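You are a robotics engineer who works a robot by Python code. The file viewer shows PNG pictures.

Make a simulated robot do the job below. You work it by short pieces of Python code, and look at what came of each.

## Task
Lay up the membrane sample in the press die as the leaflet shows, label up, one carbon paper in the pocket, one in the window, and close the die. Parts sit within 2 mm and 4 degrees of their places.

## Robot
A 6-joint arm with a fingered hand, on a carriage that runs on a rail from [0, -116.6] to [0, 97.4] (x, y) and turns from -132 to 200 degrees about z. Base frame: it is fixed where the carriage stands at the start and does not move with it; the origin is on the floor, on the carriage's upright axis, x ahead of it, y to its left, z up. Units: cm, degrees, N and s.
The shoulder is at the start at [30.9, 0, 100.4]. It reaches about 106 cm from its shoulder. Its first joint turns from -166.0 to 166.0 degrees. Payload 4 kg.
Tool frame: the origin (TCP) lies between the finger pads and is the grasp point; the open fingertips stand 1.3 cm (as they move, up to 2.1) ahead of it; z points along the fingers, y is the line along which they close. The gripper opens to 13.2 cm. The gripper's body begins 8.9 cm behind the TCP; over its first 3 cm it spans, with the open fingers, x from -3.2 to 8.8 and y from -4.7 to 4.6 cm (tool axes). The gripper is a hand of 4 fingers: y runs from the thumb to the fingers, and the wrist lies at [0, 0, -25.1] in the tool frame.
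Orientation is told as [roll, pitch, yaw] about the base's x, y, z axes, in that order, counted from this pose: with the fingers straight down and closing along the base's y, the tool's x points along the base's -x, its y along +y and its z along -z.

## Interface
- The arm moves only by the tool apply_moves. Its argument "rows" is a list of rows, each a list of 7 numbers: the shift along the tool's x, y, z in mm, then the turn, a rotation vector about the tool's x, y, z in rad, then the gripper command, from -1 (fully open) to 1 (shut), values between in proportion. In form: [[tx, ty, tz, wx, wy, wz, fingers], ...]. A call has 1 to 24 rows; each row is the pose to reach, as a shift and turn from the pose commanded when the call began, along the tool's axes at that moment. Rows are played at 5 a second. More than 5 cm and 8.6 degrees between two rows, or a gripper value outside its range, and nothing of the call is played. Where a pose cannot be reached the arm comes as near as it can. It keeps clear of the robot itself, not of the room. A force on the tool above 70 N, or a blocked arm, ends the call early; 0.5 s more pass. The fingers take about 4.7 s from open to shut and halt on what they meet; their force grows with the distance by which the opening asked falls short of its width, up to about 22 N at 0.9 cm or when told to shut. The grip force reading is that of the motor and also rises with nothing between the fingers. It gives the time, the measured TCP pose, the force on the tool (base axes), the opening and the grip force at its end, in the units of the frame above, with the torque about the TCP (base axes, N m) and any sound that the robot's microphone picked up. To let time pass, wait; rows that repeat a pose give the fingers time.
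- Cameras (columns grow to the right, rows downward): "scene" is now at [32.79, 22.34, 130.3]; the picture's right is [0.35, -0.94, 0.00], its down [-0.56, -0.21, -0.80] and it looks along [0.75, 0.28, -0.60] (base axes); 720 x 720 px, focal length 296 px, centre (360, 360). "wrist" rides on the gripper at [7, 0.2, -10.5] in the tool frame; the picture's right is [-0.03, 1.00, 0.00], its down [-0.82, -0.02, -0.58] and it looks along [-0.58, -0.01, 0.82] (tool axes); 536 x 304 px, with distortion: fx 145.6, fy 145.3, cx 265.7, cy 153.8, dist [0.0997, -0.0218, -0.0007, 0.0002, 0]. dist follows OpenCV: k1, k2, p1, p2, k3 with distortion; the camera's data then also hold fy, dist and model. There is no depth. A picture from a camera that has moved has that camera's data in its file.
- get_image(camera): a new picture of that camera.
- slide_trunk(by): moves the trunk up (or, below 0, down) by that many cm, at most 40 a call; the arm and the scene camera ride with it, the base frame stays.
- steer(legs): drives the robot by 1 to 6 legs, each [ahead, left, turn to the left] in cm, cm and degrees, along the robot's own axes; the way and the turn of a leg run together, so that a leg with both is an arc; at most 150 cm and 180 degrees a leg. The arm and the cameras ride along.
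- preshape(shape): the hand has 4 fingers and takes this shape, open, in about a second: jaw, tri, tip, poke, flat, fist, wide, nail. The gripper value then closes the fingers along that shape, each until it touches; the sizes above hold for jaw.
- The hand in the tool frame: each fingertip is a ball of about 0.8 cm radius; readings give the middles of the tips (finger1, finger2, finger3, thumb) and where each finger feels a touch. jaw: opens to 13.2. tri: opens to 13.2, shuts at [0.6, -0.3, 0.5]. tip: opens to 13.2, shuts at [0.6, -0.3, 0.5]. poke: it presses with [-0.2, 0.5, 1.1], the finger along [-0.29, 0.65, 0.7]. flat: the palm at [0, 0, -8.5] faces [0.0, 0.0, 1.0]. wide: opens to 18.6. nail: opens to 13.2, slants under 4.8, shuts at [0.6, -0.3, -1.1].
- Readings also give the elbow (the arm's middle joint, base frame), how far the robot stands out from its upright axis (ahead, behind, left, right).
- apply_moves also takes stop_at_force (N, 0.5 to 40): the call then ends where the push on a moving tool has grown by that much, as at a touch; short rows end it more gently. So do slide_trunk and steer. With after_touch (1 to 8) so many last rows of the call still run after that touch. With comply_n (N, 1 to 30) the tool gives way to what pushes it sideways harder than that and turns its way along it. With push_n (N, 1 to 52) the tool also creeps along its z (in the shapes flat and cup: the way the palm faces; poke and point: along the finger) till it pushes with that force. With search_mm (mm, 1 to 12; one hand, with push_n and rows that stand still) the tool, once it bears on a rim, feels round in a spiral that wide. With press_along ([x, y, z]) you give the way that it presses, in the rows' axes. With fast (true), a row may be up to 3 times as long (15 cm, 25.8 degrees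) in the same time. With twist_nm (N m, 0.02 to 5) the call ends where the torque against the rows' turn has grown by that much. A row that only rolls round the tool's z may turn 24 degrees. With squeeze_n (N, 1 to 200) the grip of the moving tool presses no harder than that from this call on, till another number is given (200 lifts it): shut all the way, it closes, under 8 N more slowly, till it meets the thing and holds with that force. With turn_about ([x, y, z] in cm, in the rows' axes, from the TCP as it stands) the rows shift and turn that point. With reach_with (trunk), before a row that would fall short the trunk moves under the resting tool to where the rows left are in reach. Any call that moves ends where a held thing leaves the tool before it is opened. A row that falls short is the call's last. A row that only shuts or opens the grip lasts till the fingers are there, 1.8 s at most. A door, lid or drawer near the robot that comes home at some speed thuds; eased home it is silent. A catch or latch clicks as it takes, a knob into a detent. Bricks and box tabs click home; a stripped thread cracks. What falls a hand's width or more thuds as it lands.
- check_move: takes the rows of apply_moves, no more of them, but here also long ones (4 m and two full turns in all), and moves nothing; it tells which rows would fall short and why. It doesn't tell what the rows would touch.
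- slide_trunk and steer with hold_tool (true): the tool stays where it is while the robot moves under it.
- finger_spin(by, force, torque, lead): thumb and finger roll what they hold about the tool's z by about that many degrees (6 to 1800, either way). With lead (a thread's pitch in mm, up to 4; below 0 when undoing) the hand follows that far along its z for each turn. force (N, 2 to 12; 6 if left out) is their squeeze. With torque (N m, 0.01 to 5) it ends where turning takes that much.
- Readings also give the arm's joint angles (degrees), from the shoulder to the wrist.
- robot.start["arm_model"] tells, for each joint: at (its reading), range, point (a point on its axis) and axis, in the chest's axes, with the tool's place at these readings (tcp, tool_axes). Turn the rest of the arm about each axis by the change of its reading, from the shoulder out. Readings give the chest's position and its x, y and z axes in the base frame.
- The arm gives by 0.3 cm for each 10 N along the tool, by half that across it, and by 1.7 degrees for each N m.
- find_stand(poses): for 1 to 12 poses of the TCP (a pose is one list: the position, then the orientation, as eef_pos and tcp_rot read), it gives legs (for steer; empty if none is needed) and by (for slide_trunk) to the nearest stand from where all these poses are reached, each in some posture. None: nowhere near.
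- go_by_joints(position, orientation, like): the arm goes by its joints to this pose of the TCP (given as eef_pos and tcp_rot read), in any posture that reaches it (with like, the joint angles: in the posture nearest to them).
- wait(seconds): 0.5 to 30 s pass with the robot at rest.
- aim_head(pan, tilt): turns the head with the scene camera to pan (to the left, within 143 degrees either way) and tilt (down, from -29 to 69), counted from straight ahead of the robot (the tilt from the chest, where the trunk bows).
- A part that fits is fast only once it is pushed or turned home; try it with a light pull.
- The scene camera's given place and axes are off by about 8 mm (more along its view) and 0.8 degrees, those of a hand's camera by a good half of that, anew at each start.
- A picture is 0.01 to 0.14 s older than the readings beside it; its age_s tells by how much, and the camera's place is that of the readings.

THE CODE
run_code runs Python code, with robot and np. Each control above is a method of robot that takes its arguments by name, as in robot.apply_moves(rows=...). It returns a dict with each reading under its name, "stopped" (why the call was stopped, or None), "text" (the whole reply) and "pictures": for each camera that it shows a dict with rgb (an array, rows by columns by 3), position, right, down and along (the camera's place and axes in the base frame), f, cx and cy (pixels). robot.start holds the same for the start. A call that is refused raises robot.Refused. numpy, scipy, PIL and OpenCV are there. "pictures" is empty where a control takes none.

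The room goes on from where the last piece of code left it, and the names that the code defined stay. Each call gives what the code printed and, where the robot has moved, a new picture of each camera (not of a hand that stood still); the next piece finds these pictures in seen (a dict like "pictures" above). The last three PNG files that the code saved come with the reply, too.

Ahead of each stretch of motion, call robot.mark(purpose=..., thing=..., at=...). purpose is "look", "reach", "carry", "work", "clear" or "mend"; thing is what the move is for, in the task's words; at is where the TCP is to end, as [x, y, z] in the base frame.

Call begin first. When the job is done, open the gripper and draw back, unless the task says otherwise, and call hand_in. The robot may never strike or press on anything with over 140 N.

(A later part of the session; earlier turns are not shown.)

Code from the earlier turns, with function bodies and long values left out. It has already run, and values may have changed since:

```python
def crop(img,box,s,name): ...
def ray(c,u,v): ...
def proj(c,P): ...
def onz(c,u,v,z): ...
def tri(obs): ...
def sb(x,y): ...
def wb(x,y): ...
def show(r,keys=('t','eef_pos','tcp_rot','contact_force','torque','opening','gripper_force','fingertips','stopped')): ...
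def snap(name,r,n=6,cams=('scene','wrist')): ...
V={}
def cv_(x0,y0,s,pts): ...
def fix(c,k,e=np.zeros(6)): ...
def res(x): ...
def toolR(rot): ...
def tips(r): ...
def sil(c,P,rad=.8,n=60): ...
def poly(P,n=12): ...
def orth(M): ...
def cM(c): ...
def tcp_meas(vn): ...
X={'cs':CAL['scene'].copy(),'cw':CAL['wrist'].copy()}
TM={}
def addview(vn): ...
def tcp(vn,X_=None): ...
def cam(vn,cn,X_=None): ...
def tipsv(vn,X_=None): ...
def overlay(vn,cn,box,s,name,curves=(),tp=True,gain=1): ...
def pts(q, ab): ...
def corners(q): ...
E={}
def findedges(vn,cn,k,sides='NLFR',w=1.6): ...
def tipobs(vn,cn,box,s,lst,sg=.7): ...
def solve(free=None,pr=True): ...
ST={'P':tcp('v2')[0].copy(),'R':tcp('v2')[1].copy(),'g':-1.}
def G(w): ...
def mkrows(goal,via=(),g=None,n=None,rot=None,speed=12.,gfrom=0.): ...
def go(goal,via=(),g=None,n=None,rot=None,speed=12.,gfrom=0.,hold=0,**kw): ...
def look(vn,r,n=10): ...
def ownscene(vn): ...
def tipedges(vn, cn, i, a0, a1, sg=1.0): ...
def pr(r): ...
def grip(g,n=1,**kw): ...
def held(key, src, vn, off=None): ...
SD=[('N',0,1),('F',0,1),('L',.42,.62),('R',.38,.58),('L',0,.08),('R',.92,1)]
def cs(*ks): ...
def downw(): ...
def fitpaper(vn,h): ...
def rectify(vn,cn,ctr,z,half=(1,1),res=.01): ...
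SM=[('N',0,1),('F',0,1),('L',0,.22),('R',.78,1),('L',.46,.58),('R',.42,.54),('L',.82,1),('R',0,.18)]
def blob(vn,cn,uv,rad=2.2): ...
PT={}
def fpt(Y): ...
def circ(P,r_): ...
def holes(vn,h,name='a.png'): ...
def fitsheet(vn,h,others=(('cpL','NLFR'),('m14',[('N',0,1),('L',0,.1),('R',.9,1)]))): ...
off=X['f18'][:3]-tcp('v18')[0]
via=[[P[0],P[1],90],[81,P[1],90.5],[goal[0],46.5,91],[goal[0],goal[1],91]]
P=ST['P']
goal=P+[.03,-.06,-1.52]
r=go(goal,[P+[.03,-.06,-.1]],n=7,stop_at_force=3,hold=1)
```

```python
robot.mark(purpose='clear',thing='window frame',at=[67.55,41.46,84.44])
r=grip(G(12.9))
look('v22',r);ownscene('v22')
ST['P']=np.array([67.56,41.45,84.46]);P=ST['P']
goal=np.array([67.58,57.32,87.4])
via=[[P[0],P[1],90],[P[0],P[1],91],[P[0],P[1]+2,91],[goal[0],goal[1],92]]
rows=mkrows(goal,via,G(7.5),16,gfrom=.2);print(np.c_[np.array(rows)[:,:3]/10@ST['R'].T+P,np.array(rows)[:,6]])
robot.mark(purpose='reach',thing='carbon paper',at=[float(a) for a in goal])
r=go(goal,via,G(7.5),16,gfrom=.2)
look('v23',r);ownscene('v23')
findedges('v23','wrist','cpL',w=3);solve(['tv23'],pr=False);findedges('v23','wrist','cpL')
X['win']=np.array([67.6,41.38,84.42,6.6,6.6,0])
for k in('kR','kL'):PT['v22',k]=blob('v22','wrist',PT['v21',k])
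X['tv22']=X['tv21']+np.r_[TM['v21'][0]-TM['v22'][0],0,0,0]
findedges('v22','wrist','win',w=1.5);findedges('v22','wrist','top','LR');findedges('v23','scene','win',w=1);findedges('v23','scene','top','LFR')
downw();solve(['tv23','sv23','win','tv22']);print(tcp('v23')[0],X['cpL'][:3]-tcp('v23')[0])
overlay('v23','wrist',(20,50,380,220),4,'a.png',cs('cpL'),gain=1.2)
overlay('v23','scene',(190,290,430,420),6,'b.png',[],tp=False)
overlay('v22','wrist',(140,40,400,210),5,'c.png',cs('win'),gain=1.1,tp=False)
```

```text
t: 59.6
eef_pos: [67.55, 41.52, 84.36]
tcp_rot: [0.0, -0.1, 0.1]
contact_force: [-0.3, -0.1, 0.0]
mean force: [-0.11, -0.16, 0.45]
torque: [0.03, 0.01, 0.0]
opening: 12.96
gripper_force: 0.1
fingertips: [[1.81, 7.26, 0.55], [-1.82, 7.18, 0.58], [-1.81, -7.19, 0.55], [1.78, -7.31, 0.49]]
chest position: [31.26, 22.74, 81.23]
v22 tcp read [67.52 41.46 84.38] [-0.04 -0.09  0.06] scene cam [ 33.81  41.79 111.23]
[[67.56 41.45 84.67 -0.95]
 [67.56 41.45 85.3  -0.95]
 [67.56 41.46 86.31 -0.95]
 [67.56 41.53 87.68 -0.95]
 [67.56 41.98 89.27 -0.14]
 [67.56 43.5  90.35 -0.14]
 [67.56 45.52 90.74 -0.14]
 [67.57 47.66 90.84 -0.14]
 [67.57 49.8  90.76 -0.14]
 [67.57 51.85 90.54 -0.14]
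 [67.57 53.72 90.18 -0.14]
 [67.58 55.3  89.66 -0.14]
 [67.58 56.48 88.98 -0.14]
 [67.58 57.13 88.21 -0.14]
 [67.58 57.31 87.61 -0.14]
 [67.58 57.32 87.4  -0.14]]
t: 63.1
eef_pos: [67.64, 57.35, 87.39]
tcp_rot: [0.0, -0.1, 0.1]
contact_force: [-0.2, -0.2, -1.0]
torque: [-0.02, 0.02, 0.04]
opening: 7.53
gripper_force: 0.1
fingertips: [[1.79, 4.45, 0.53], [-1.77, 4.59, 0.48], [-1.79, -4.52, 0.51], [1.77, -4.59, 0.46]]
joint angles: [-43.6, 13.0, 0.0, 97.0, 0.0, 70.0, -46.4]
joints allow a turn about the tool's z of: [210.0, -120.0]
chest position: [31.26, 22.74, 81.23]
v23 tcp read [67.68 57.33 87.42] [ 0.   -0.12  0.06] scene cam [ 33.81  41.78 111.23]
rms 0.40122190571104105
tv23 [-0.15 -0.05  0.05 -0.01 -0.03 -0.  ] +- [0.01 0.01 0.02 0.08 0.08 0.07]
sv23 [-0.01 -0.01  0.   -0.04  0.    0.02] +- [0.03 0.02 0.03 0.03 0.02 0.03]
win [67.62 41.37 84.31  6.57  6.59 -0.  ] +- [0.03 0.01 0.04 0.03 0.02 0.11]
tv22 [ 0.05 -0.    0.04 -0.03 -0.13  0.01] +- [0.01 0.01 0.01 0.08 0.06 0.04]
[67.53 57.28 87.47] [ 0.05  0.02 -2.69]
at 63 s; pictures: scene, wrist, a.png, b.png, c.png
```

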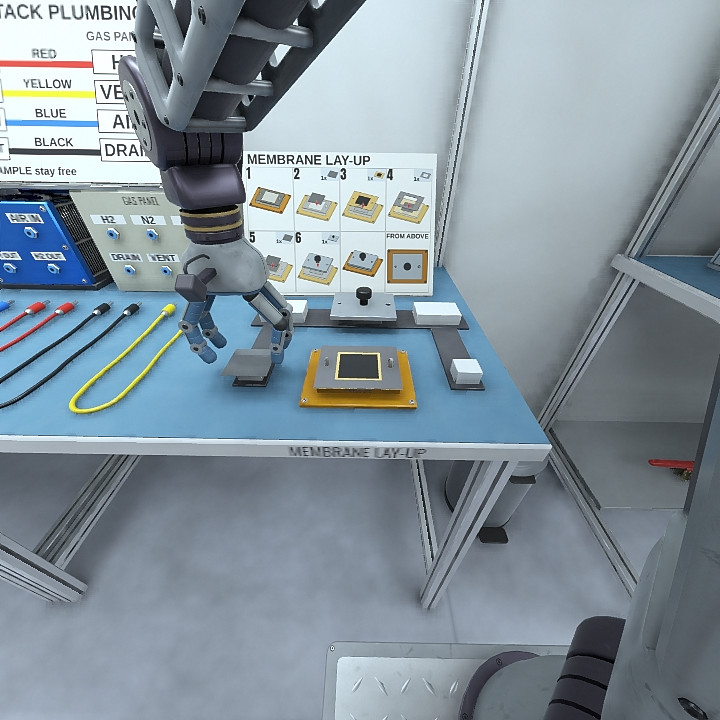

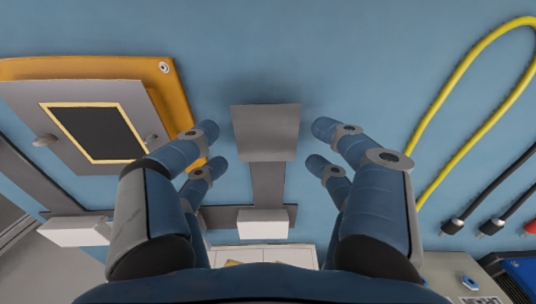

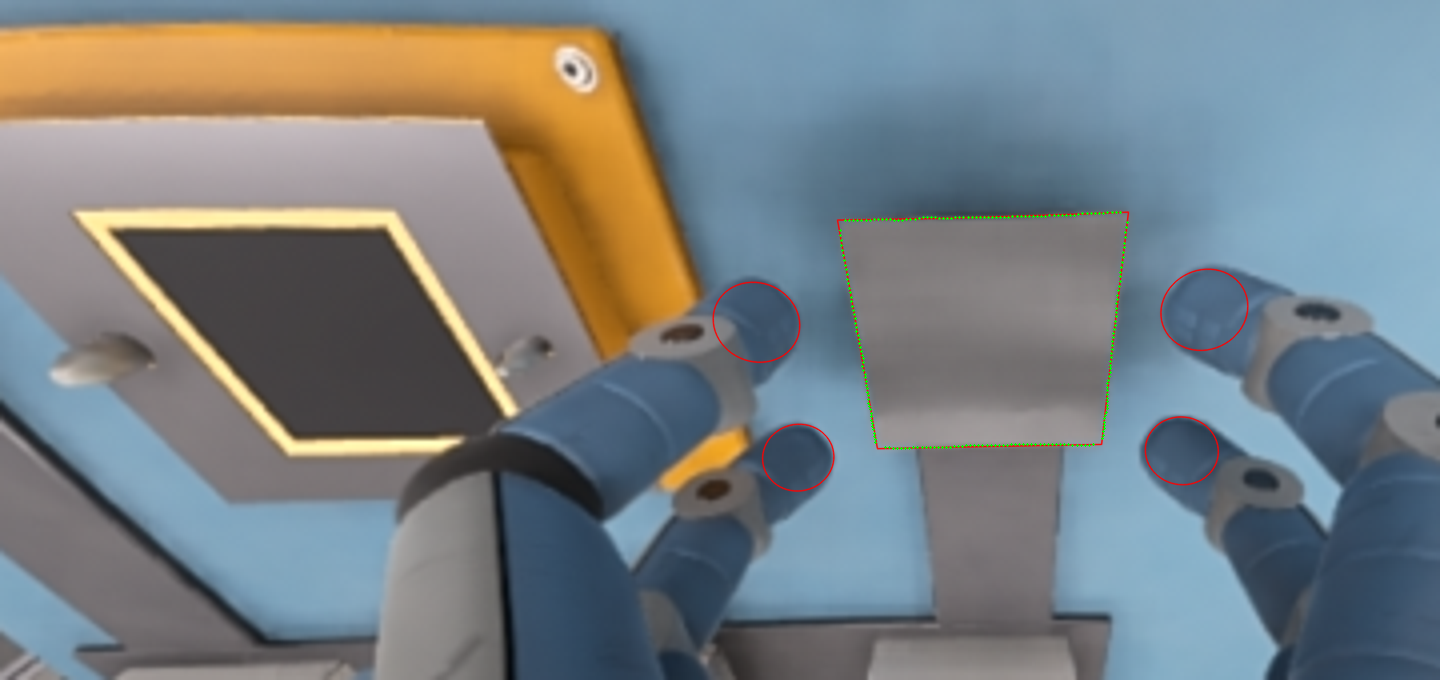

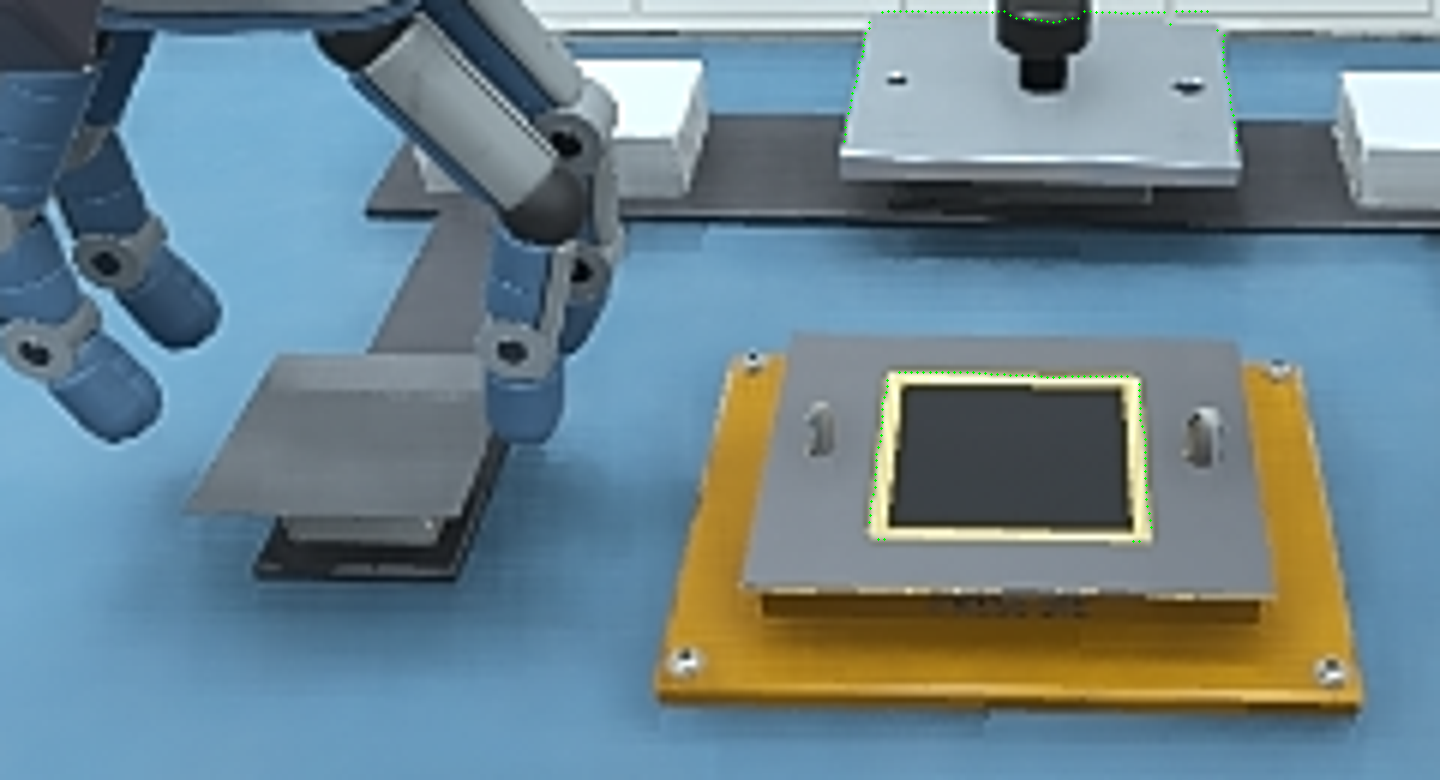

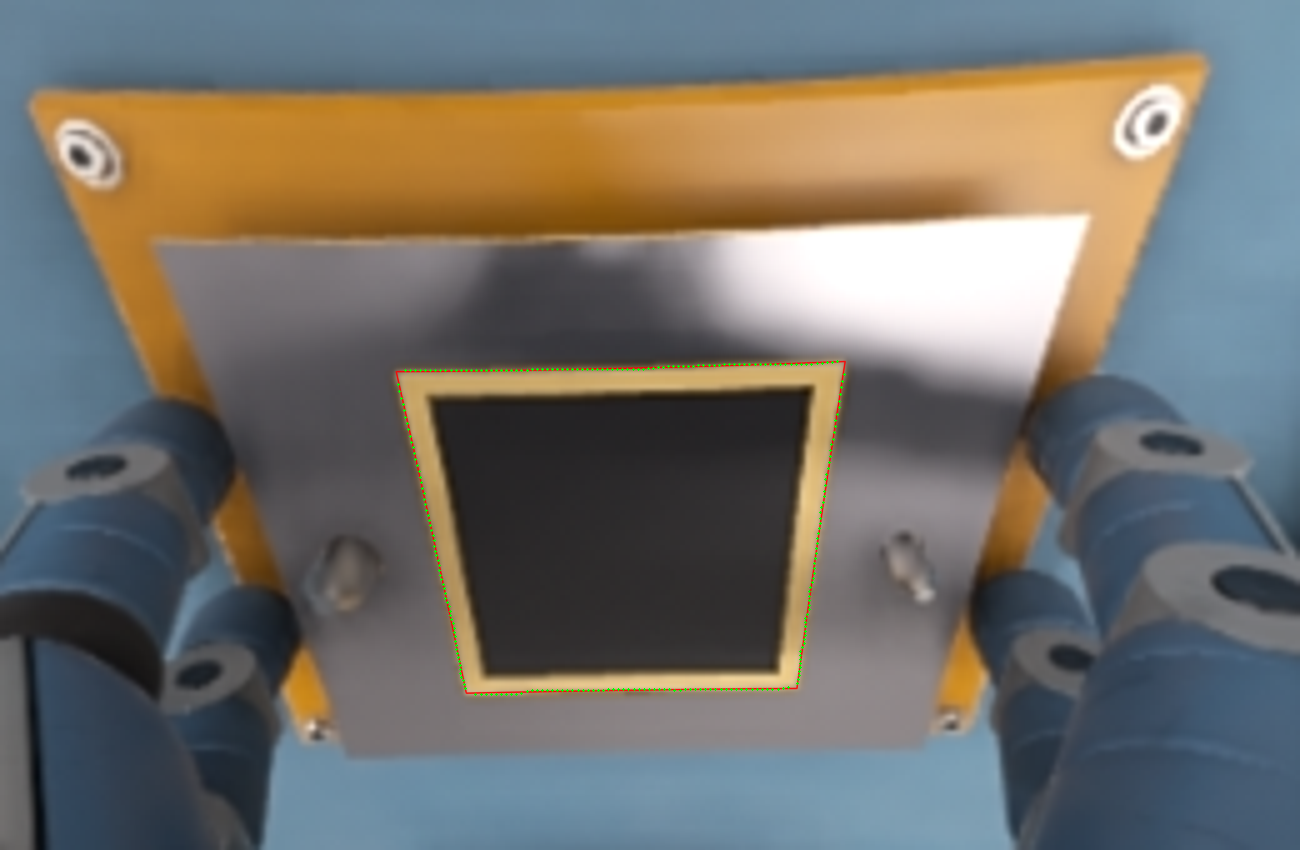

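```python
ST['P']=tcp('v23')[0].copy();P=ST['P']
goal=P+[.04,.02,-2.15]
robot.mark(purpose='reach',thing='carbon paper',at=[float(a) for a in goal])
r=go(goal,n=4)
look('v24',r);ownscene('v24')
X['tv24'][:3]=goal-TM['v24'][0]
findedges('v24','wrist','cpL',w=2.5);solve(['tv24'],pr=False);findedges('v24','wrist','cpL');solve(['tv24'],pr=False)
off=X['cpL'][:3]-tcp('v24')[0];print('sheet-tcp',off)
if -.63<off[2]<-.44:
    r=grip(1,squeeze_n=2.5)
    look('v25',r);ownscene('v25');X['tv25']=X['tv24']+np.r_[TM['v24'][0]-TM['v25'][0],0,0,0]
    held('h25','cpL','v25');findedges('v25','wrist','h25',SD);solve(['h25']);off=X['h25'][:3]-tcp('v25')[0];print(off)
    overlay('v25','wrist',(170,60,370,210),6,'a.png',cs('h25'),gain=1.3)
```

```text
t: 64.2
eef_pos: [67.77, 57.3, 85.42]
tcp_rot: [0.0, -0.1, 0.1]
contact_force: [-0.8, 0.4, -0.5]
torque: [-0.01, 0.0, -0.02]
opening: 7.53
gripper_force: 0.2
fingertips: [[1.79, 4.45, 0.53], [-1.77, 4.59, 0.48], [-1.79, -4.52, 0.51], [1.77, -4.59, 0.46]]
joint angles: [-43.5, 13.9, 0.0, 99.2, 0.0, 67.0, -46.5]
joints allow a turn about the tool's z of: [210.0, -120.0]
chest position: [31.26, 22.74, 81.23]
v24 tcp read [67.68 57.36 85.33] [-0.01 -0.12  0.09] scene cam [ 33.81  41.78 111.23]
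sheet-tcp [-0.05  0.02 -0.51]
t: 65.5
eef_pos: [67.77, 57.3, 85.44]
tcp_rot: [0.0, -0.1, 0.1]
contact_force: [-0.5, -0.5, -0.3]
mean force: [-0.01, 0.12, 0.13]
torque: [-0.02, -0.02, -0.02]
opening: 5.63
gripper_force: 2.5
fingertips: [[1.81, 3.51, 0.52], [-1.81, 3.52, 0.57], [-1.83, -3.57, 0.48], [1.79, -3.64, 0.49]]
chest position: [31.26, 22.74, 81.23]
v25 tcp read [67.68 57.36 85.35] [-0.01 -0.13  0.1 ] scene cam [ 33.81  41.79 111.23]
rms 0.40760541898226527
h25 [67.58 57.91 84.77  6.41  6.4   0.42 -0.73  1.12] +- [  0.41 122.35   0.9    0.01   0.     0.68   1.28   2.21]
[-0.03  0.63 -0.52]
at 66 s; pictures: scene, wrist, a.png
```

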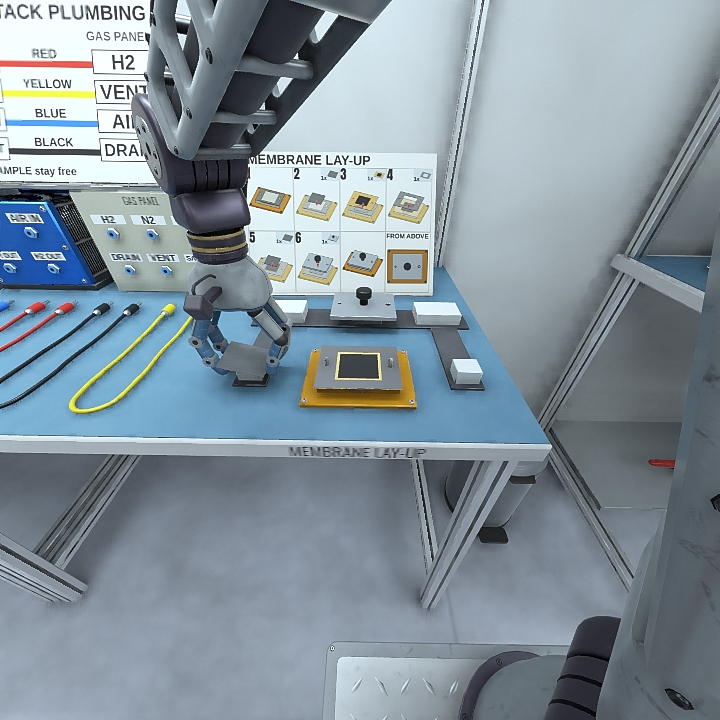

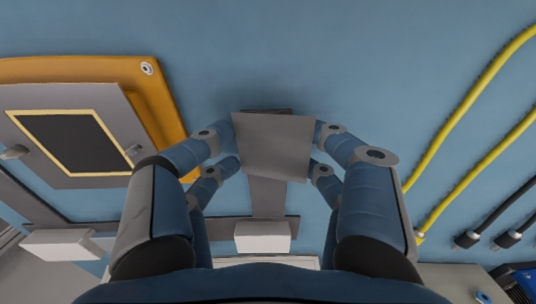

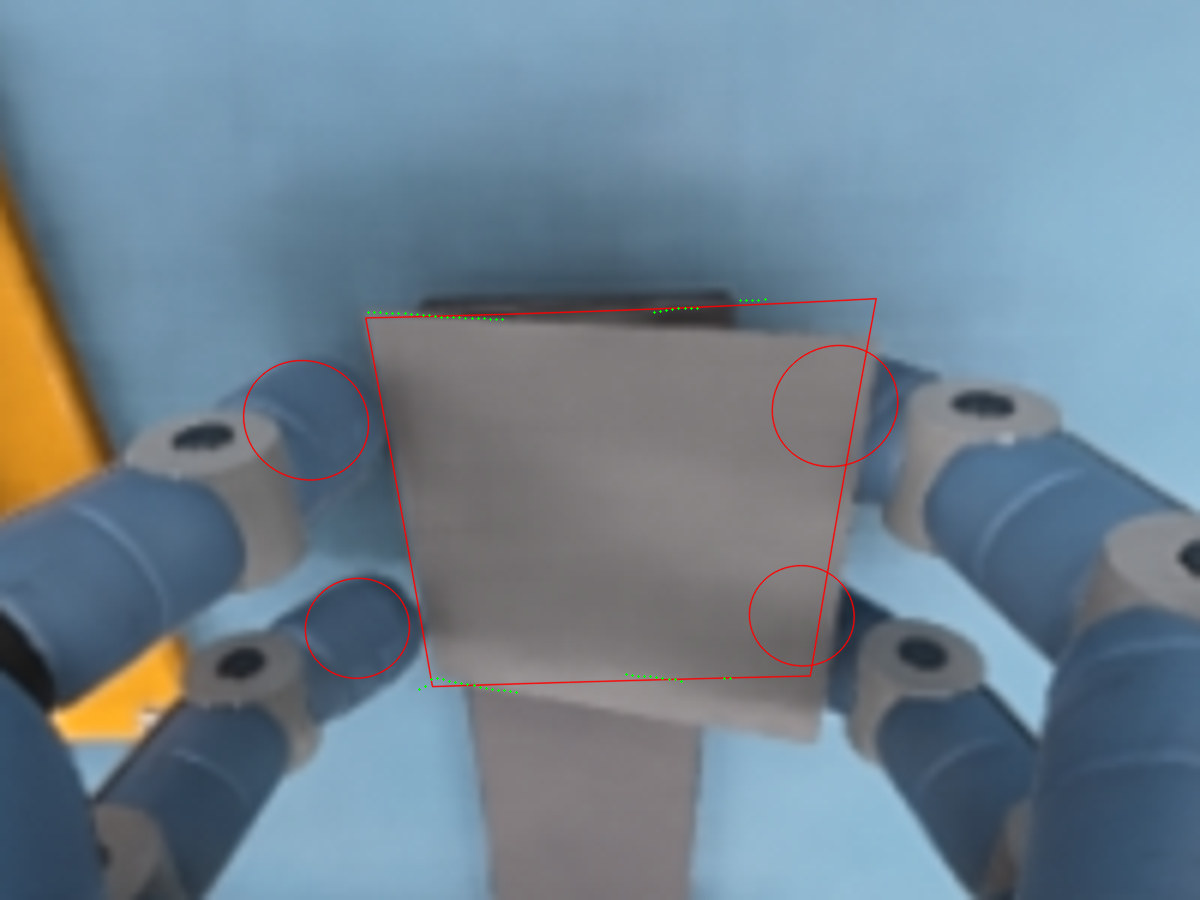

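```python
del E['v25','wrist','h25']
look('v26',r);ownscene('v26');X['tv26']=X['tv24']+np.r_[TM['v24'][0]-TM['v26'][0],0,0,0]
overlay('v26','wrist',(180,90,360,200),7,'a.png',[],gain=1.3,tp=False)
overlay('v26','scene',(180,310,300,400),11,'b.png',[],gain=1.3,tp=False)
overlay('v24','wrist',(180,90,360,200),7,'c.png',cs('cpL'),gain=1.3)
print(V['v26']['wrist']['sd'],np.abs(V['v26']['wrist']['avg']-V['v25']['wrist']['avg'])[100:190,200:340].mean())
```

```text
v26 tcp read [67.68 57.36 85.35] [-0.01 -0.13  0.1 ] scene cam [ 33.81  41.79 111.23]
3.4561617 1.921746
at 66 s; pictures: a.png, b.png, c.png
```

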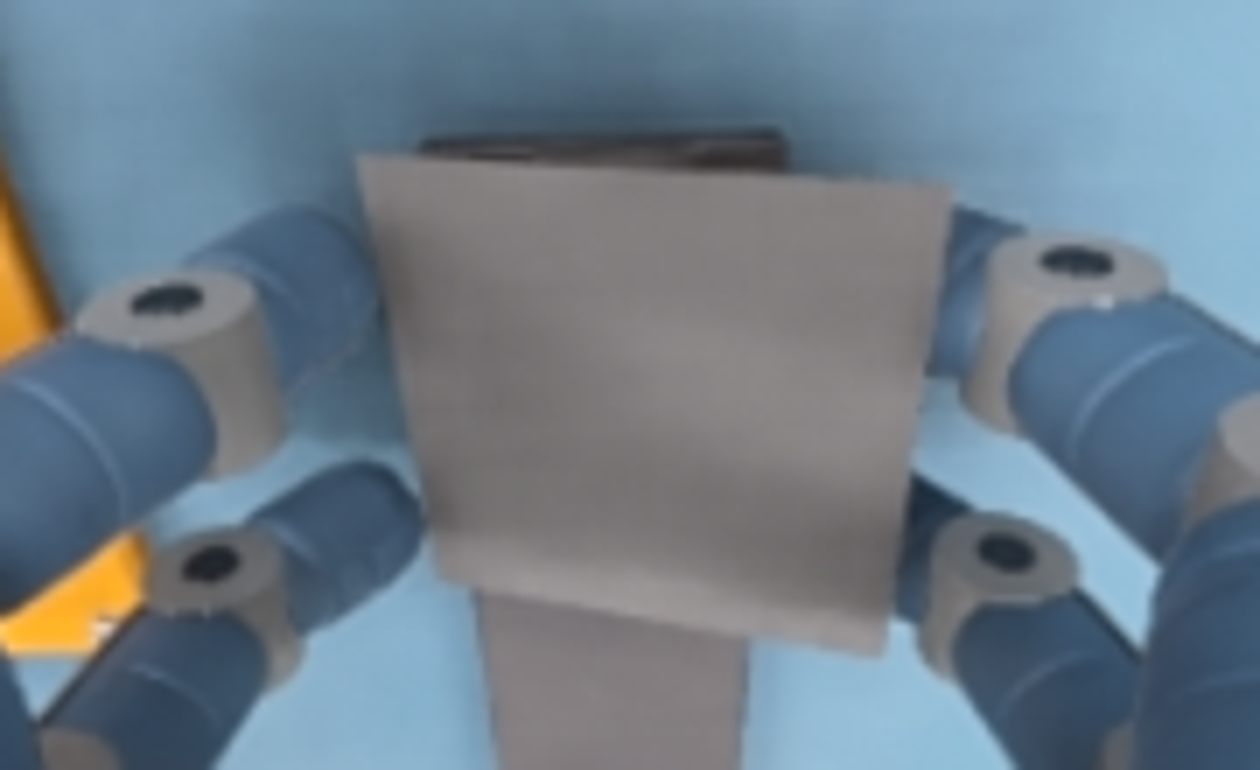

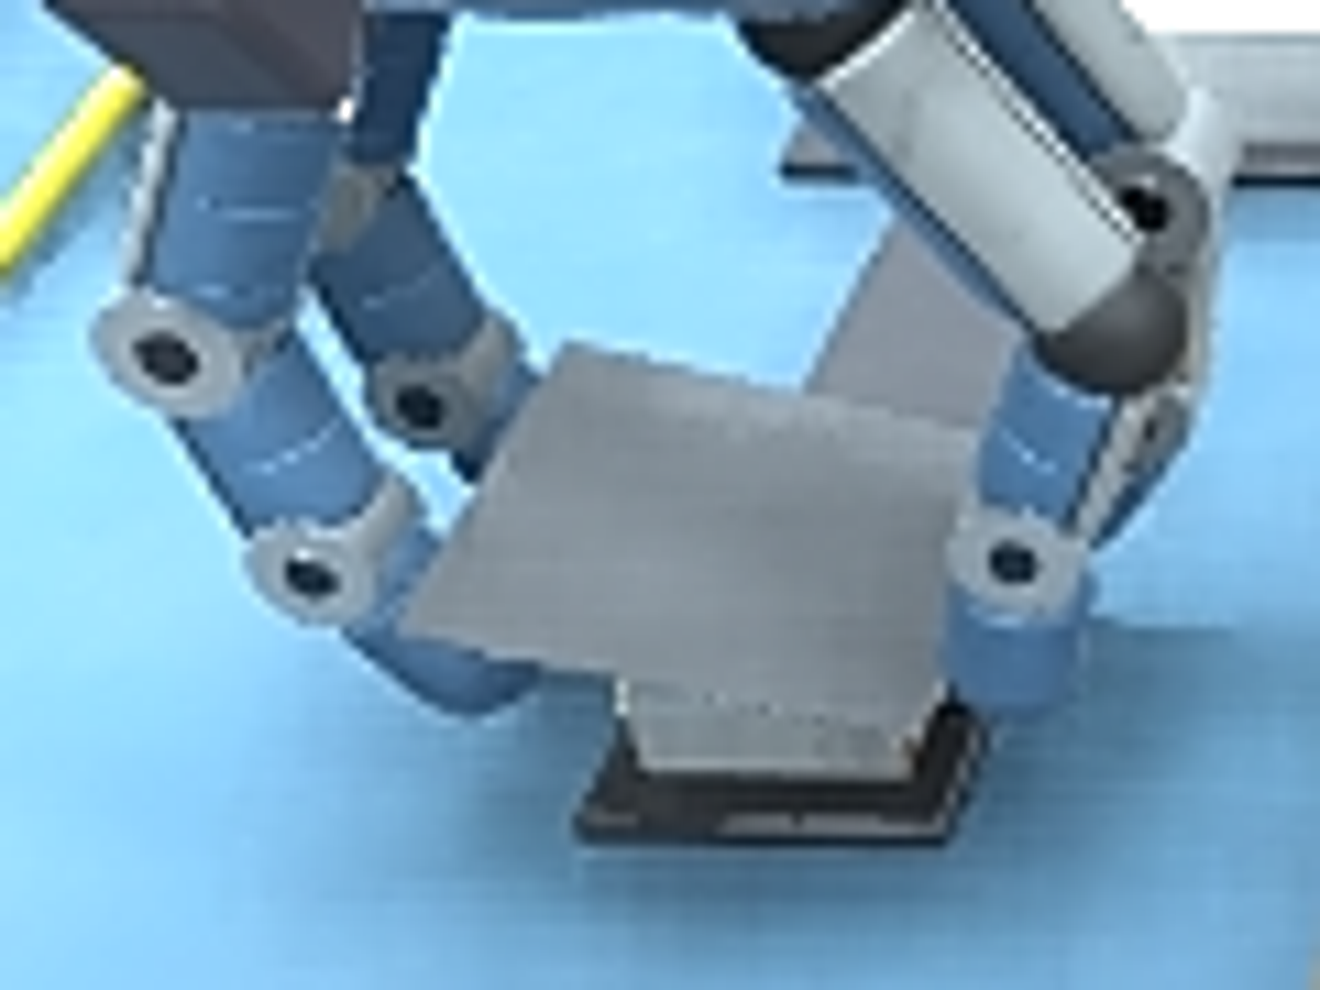

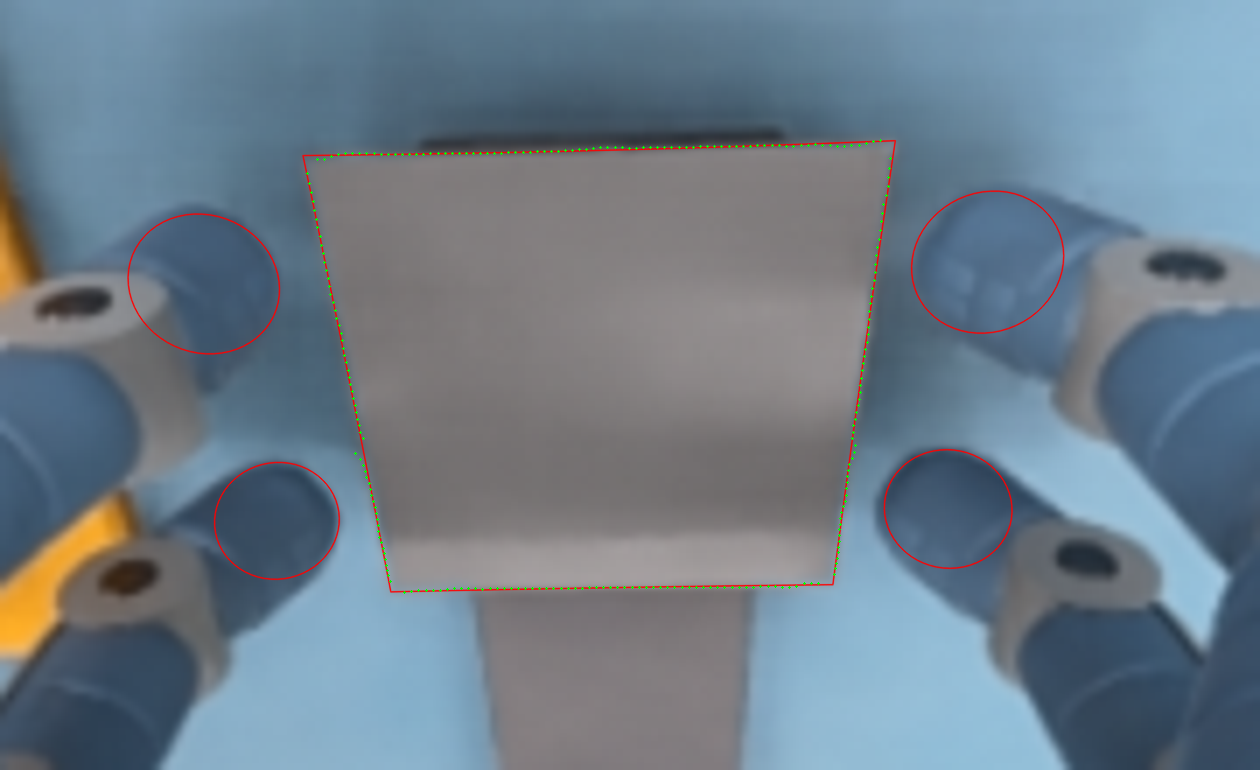

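```python
robot.mark(purpose='mend',thing='carbon paper',at=[67.62,57.3,85.3])
r=grip(G(7.9))
look('v27',r);ownscene('v27');X['tv27']=X['tv24']+np.r_[TM['v24'][0]-TM['v27'][0],0,0,0]
overlay('v27','wrist',(180,90,360,200),7,'a.png',cs('cpL'),gain=1.3)
overlay('v27','scene',(180,310,300,400),11,'b.png',[],gain=1.3,tp=False)
```

```text
t: 66.8
eef_pos: [67.77, 57.3, 85.44]
tcp_rot: [0.0, -0.1, 0.1]
contact_force: [0.8, 0.3, 0.4]
mean force: [0.05, -0.13, 0.09]
torque: [0.01, -0.02, 0.01]
opening: 7.78
gripper_force: 0.0
fingertips: [[1.82, 4.7, 0.47], [-1.77, 4.62, 0.55], [-1.77, -4.59, 0.52], [1.79, -4.81, 0.51]]
chest position: [31.26, 22.74, 81.23]
v27 tcp read [67.68 57.36 85.35] [-0.01 -0.13  0.1 ] scene cam [ 33.81  41.79 111.23]
at 67 s; pictures: scene, wrist, a.png, b.png
```

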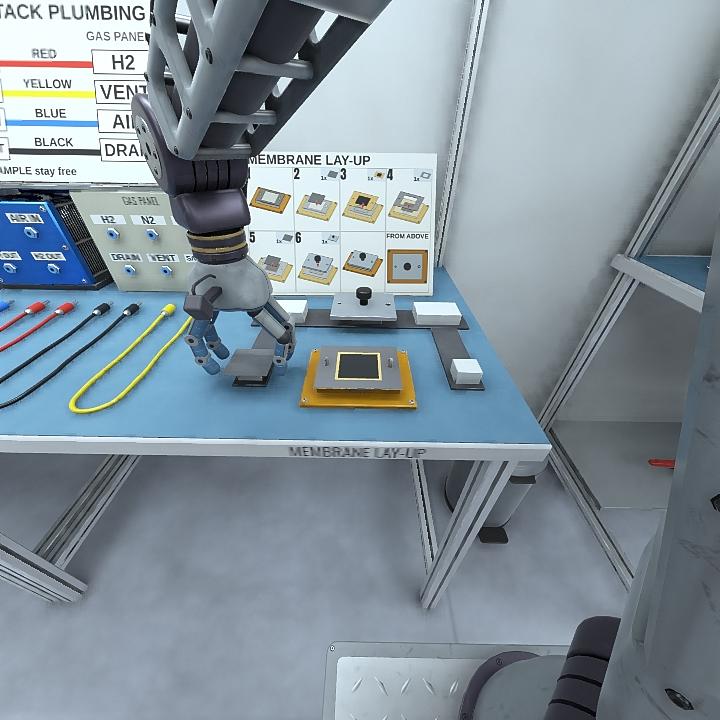

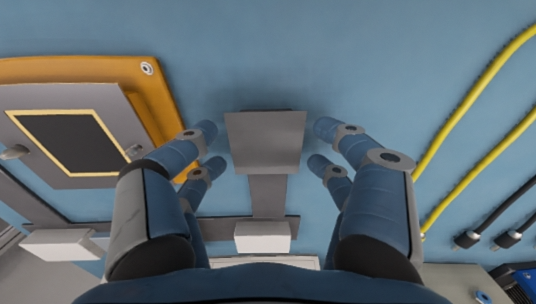

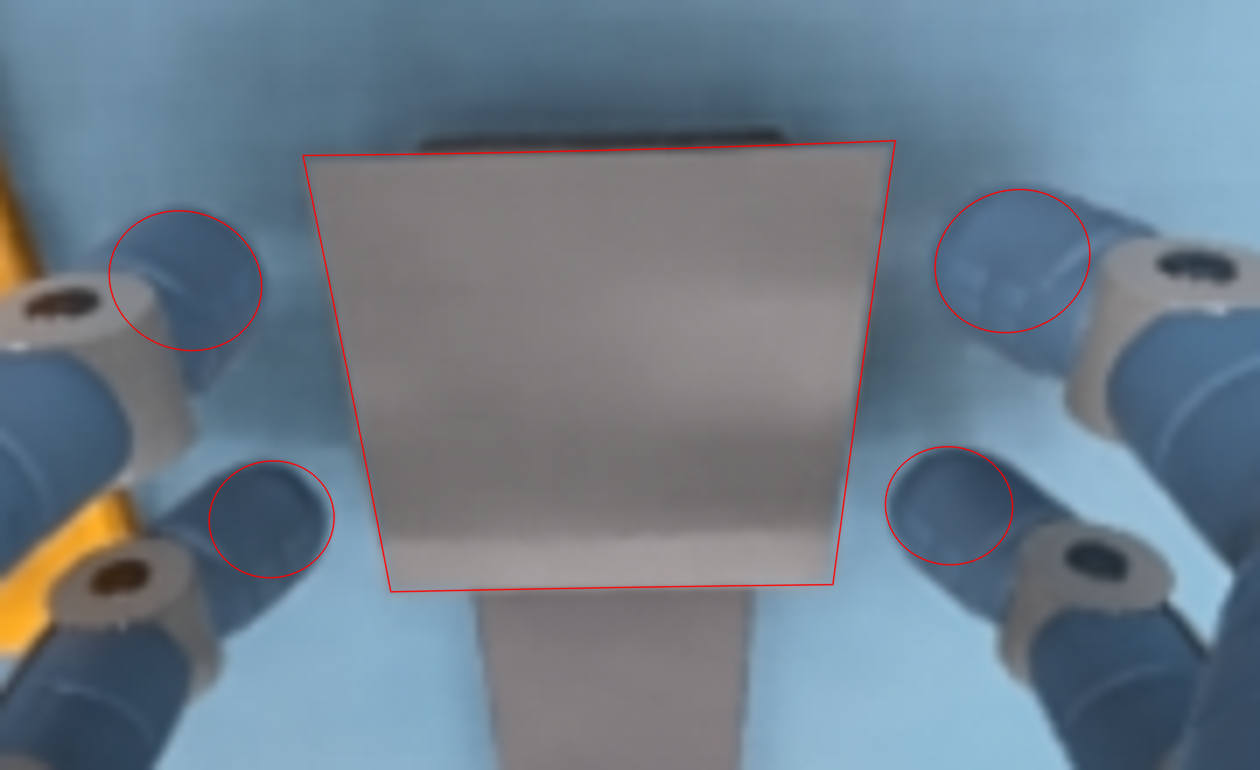

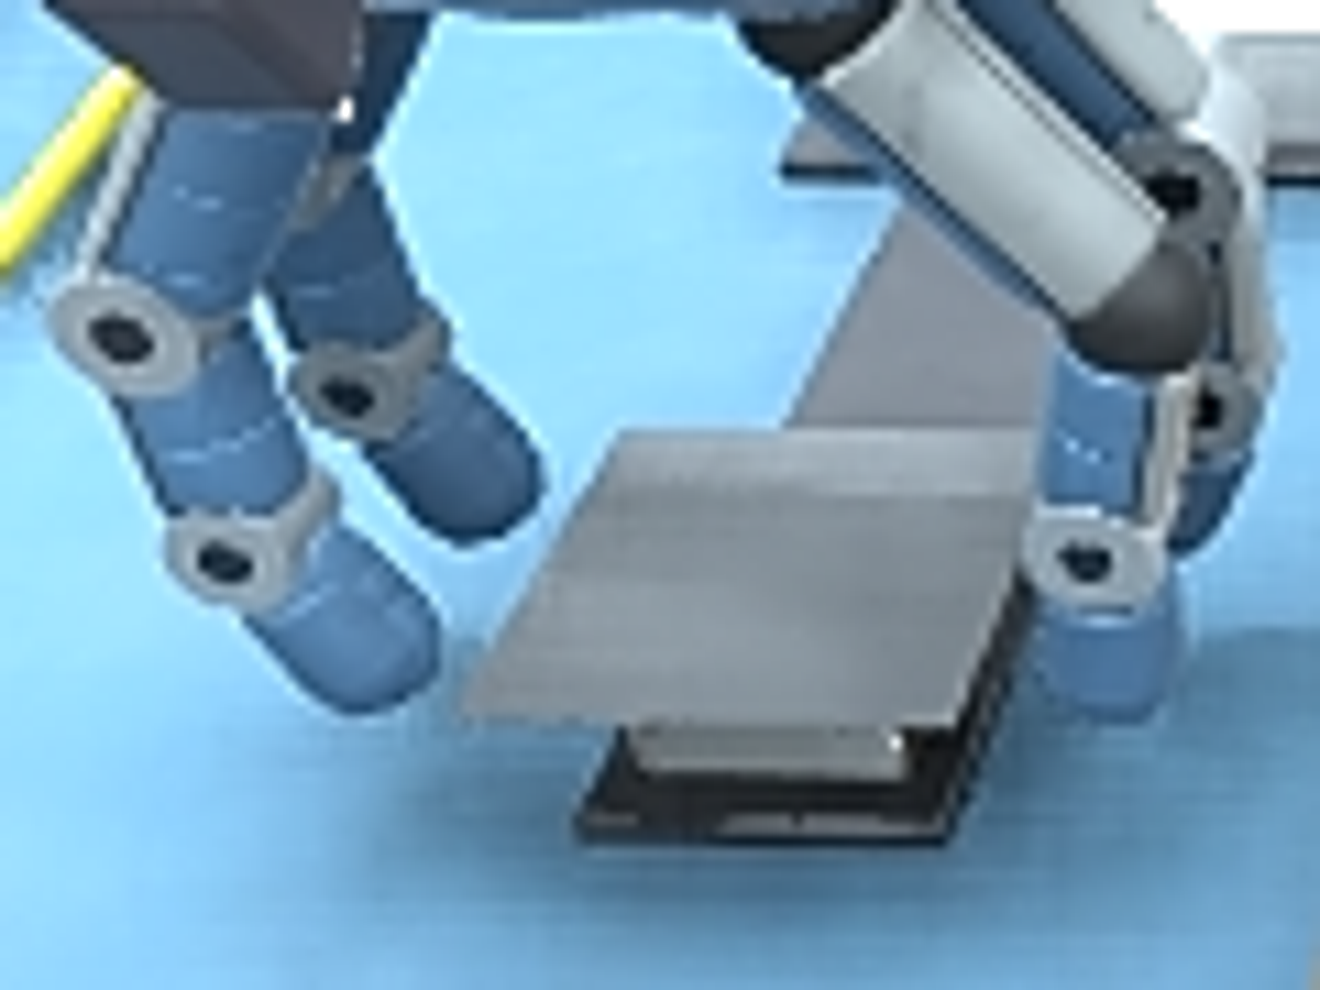

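```python
P=ST['P'];goal=P+[0,0,.09]
robot.mark(purpose='mend',thing='carbon paper',at=[67.62,57.3,85.39])
r=go(goal,n=1)
look('v28',r);ownscene('v28');X['tv28']=X['tv24']+np.r_[TM['v24'][0]-TM['v28'][0]+[0,0,.09],0,0,0]
held('h28','cpL','v28');findedges('v28','wrist','h28',w=2.5);solve(['h28'],pr=False);findedges('v28','wrist','h28');solve(['h28'])
off=X['h28'][:3]-tcp('v28')[0];print('sheet-tcp',off)
if -.66<off[2]<-.54:
    r=grip(1,squeeze_n=1.3)
    look('v29',r);ownscene('v29');X['tv29']=X['tv28']+np.r_[TM['v28'][0]-TM['v29'][0],0,0,0]
    held('h29','cpL','v29',off);findedges('v29','wrist','h29',SD);solve(['h29']);off=X['h29'][:3]-tcp('v29')[0];print(off)
    overlay('v29','wrist',(170,60,370,210),6,'a.png',cs('h29'),gain=1.3)
```

```text
t: 67.2
eef_pos: [67.7, 57.35, 85.47]
tcp_rot: [0.0, -0.1, 0.1]
contact_force: [-0.2, 0.4, 0.3]
torque: [-0.02, 0.01, -0.01]
opening: 7.78
gripper_force: 0.0
fingertips: [[1.82, 4.7, 0.47], [-1.77, 4.62, 0.55], [-1.77, -4.59, 0.52], [1.79, -4.81, 0.51]]
joint angles: [-43.6, 13.8, 0.0, 99.1, 0.0, 67.1, -46.4]
joints allow a turn about the tool's z of: [210.0, -120.0]
chest position: [31.26, 22.74, 81.23]
v28 tcp read [67.56 57.28 85.44] [-0.03 -0.11  0.1 ] scene cam [ 33.8   41.78 111.23]
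rms 0.3991477864411285
h28 [67.61 57.27 84.74  6.41  6.4   0.07 -0.2  -0.05] +- [0.01 0.01 0.02 0.   0.   0.16 0.43 0.24]
sheet-tcp [-0.01 -0.01 -0.65]
t: 68.5
eef_pos: [67.71, 57.36, 85.47]
tcp_rot: [0.0, -0.1, 0.1]
contact_force: [-0.5, 0.7, -0.3]
mean force: [-0.03, -0.19, -0.02]
torque: [0.04, -0.02, 0.0]
opening: 6.14
gripper_force: 1.8
fingertips: [[1.77, 3.91, 0.53], [-1.77, 3.86, 0.6], [-1.78, -3.87, 0.43], [1.76, -3.93, 0.43]]
touch: [[1.79, 3.17, 0.61], [-1.82, 3.15, 0.56], [-1.79, -3.23, 0.59], [1.82, -3.17, 0.61]]
chest position: [31.26, 22.74, 81.23]
v29 tcp read [67.57 57.29 85.44] [-0.04 -0.11  0.1 ] scene cam [ 33.81  41.79 111.23]
rms 0.39966297338137846
h29 [67.61 57.29 84.72  6.41  6.4  -0.11 -0.03 -0.07] +- [0.01 0.01 0.02 0.01 0.01 0.19 0.46 0.22]
[-0.01  0.   -0.67]
at 69 s; pictures: scene, wrist, a.png
```

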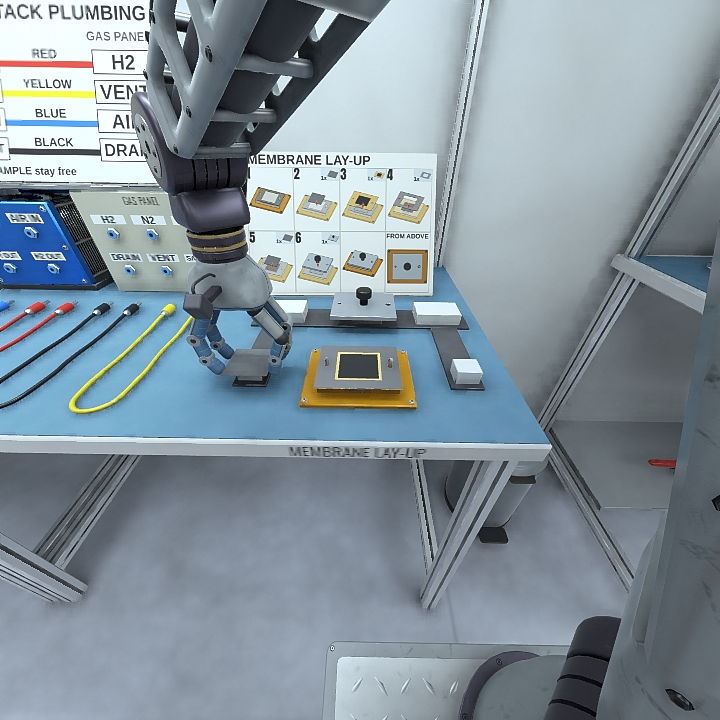

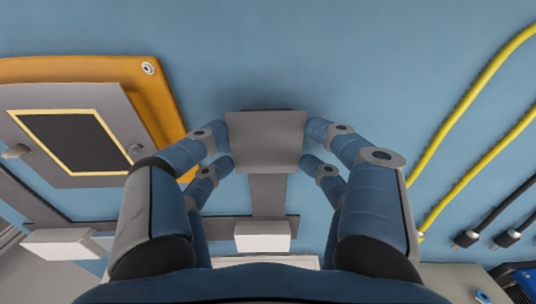

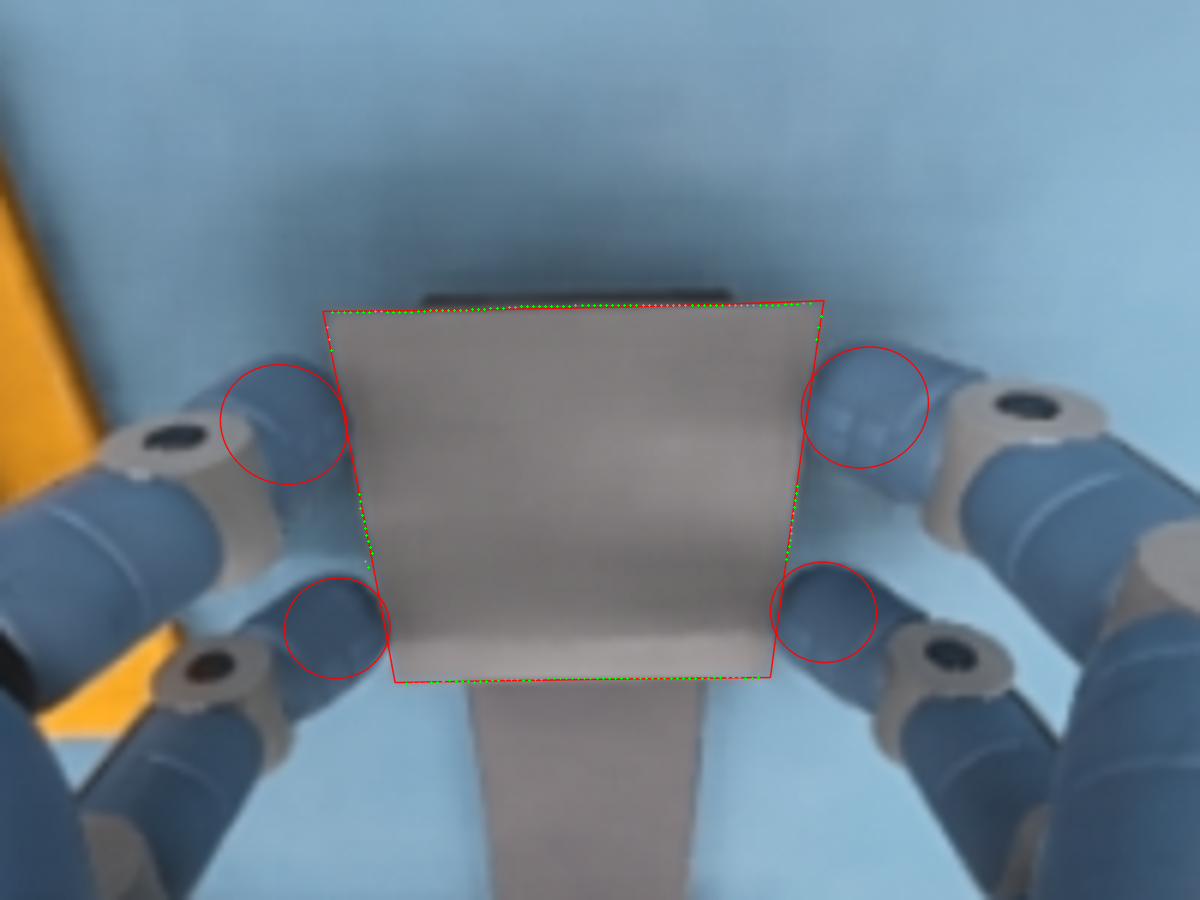

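```python
ST['P']=tcp('v29')[0].copy();P=ST['P'];goal=P+[0,0,.9]
robot.mark(purpose='carry',thing='carbon paper',at=[float(a) for a in goal])
r=go(goal,n=4)
if r['stopped']:
    r=grip(G(7.9))
else:
    look('v30',r,n=5);ownscene('v30');held('h30','cpL','v30',off);findedges('v30','wrist','h30',SD);solve(['h30']);o2=X['h30'][:3]-tcp('v30')[0];print(o2)
    overlay('v30','wrist',(170,60,370,210),6,'c.png',cs('h30'),gain=1.3)
    if abs(o2[2]-off[2])<.07 and r['opening']>6:
        P=ST['P'];goal=np.r_[X['win'][:2]-o2[:2],86.35]
        via=[[P[0],P[1],88.6],[P[0],P[1]-2,88.6],[goal[0],goal[1]+2,88.8],[goal[0],goal[1],88.8]]
        robot.mark(purpose='carry',thing='carbon paper',at=[float(a) for a in goal])
        r=go(goal,via,n=14)
        if r['stopped']:r=grip(G(7.9))
        look('v31',r);ownscene('v31');held('h31','cpL','v31',o2)
        overlay('v31','wrist',(150,50,390,210),6,'a.png',cs('h31','win'),gain=1.2,tp=False)
        overlay('v31','scene',(300,310,420,410),9,'b.png',cs('h31','win'),tp=False)
```

```text
t: 69.6
eef_pos: [67.5, 57.18, 86.23]
tcp_rot: [0.0, -0.1, 0.1]
contact_force: [-0.4, -0.8, -0.1]
torque: [0.02, 0.0, -0.01]
opening: 6.12
gripper_force: 1.1
fingertips: [[1.79, 3.88, 0.56], [-1.77, 3.86, 0.6], [-1.78, -3.87, 0.43], [1.74, -3.81, 0.55]]
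touch: [[1.76, 3.17, 0.62], [-1.76, 3.2, 0.55], [-1.8, -3.26, 0.58], [1.72, -3.29, 0.6]]
joint angles: [-43.5, 13.2, 0.0, 98.5, 0.0, 68.3, -46.5]
joints allow a turn about the tool's z of: [210.0, -120.0]
chest position: [31.26, 22.74, 81.23]
v30 tcp read [67.47 57.16 86.28] [-0.01 -0.15  0.08] scene cam [ 33.81  41.79 111.23]
rms 0.39888713066275133
h30 [67.44 57.17 85.63  6.41  6.4  -0.38  0.42  0.15] +- [0.01 0.01 0.02 0.   0.   0.18 0.45 0.21]
[-0.04  0.01 -0.65]
t: 72.7
eef_pos: [67.73, 41.31, 86.34]
tcp_rot: [0.0, -0.1, 0.1]
contact_force: [-0.1, 0.7, -0.3]
torque: [0.03, -0.01, 0.02]
opening: 6.11
gripper_force: 1.0
fingertips: [[1.79, 3.88, 0.56], [-1.77, 3.86, 0.6], [-1.78, -3.87, 0.43], [1.74, -3.81, 0.55]]
touch: [[1.85, 3.28, 0.61], [-1.77, 3.22, 0.65], [-1.78, -3.27, 0.65], [1.7, -3.2, 0.56]]
joint angles: [-27.1, 1.4, 0.0, 113.3, 0.0, 65.3, -62.9]
joints allow a turn about the tool's z of: [230.0, -110.0]
chest position: [31.26, 22.75, 81.23]
v31 tcp read [67.7  41.37 86.36] [-0.01 -0.09  0.03] scene cam [ 33.81  41.79 111.23]
at 73 s; pictures: scene, wrist, c.png, a.png, b.png
```

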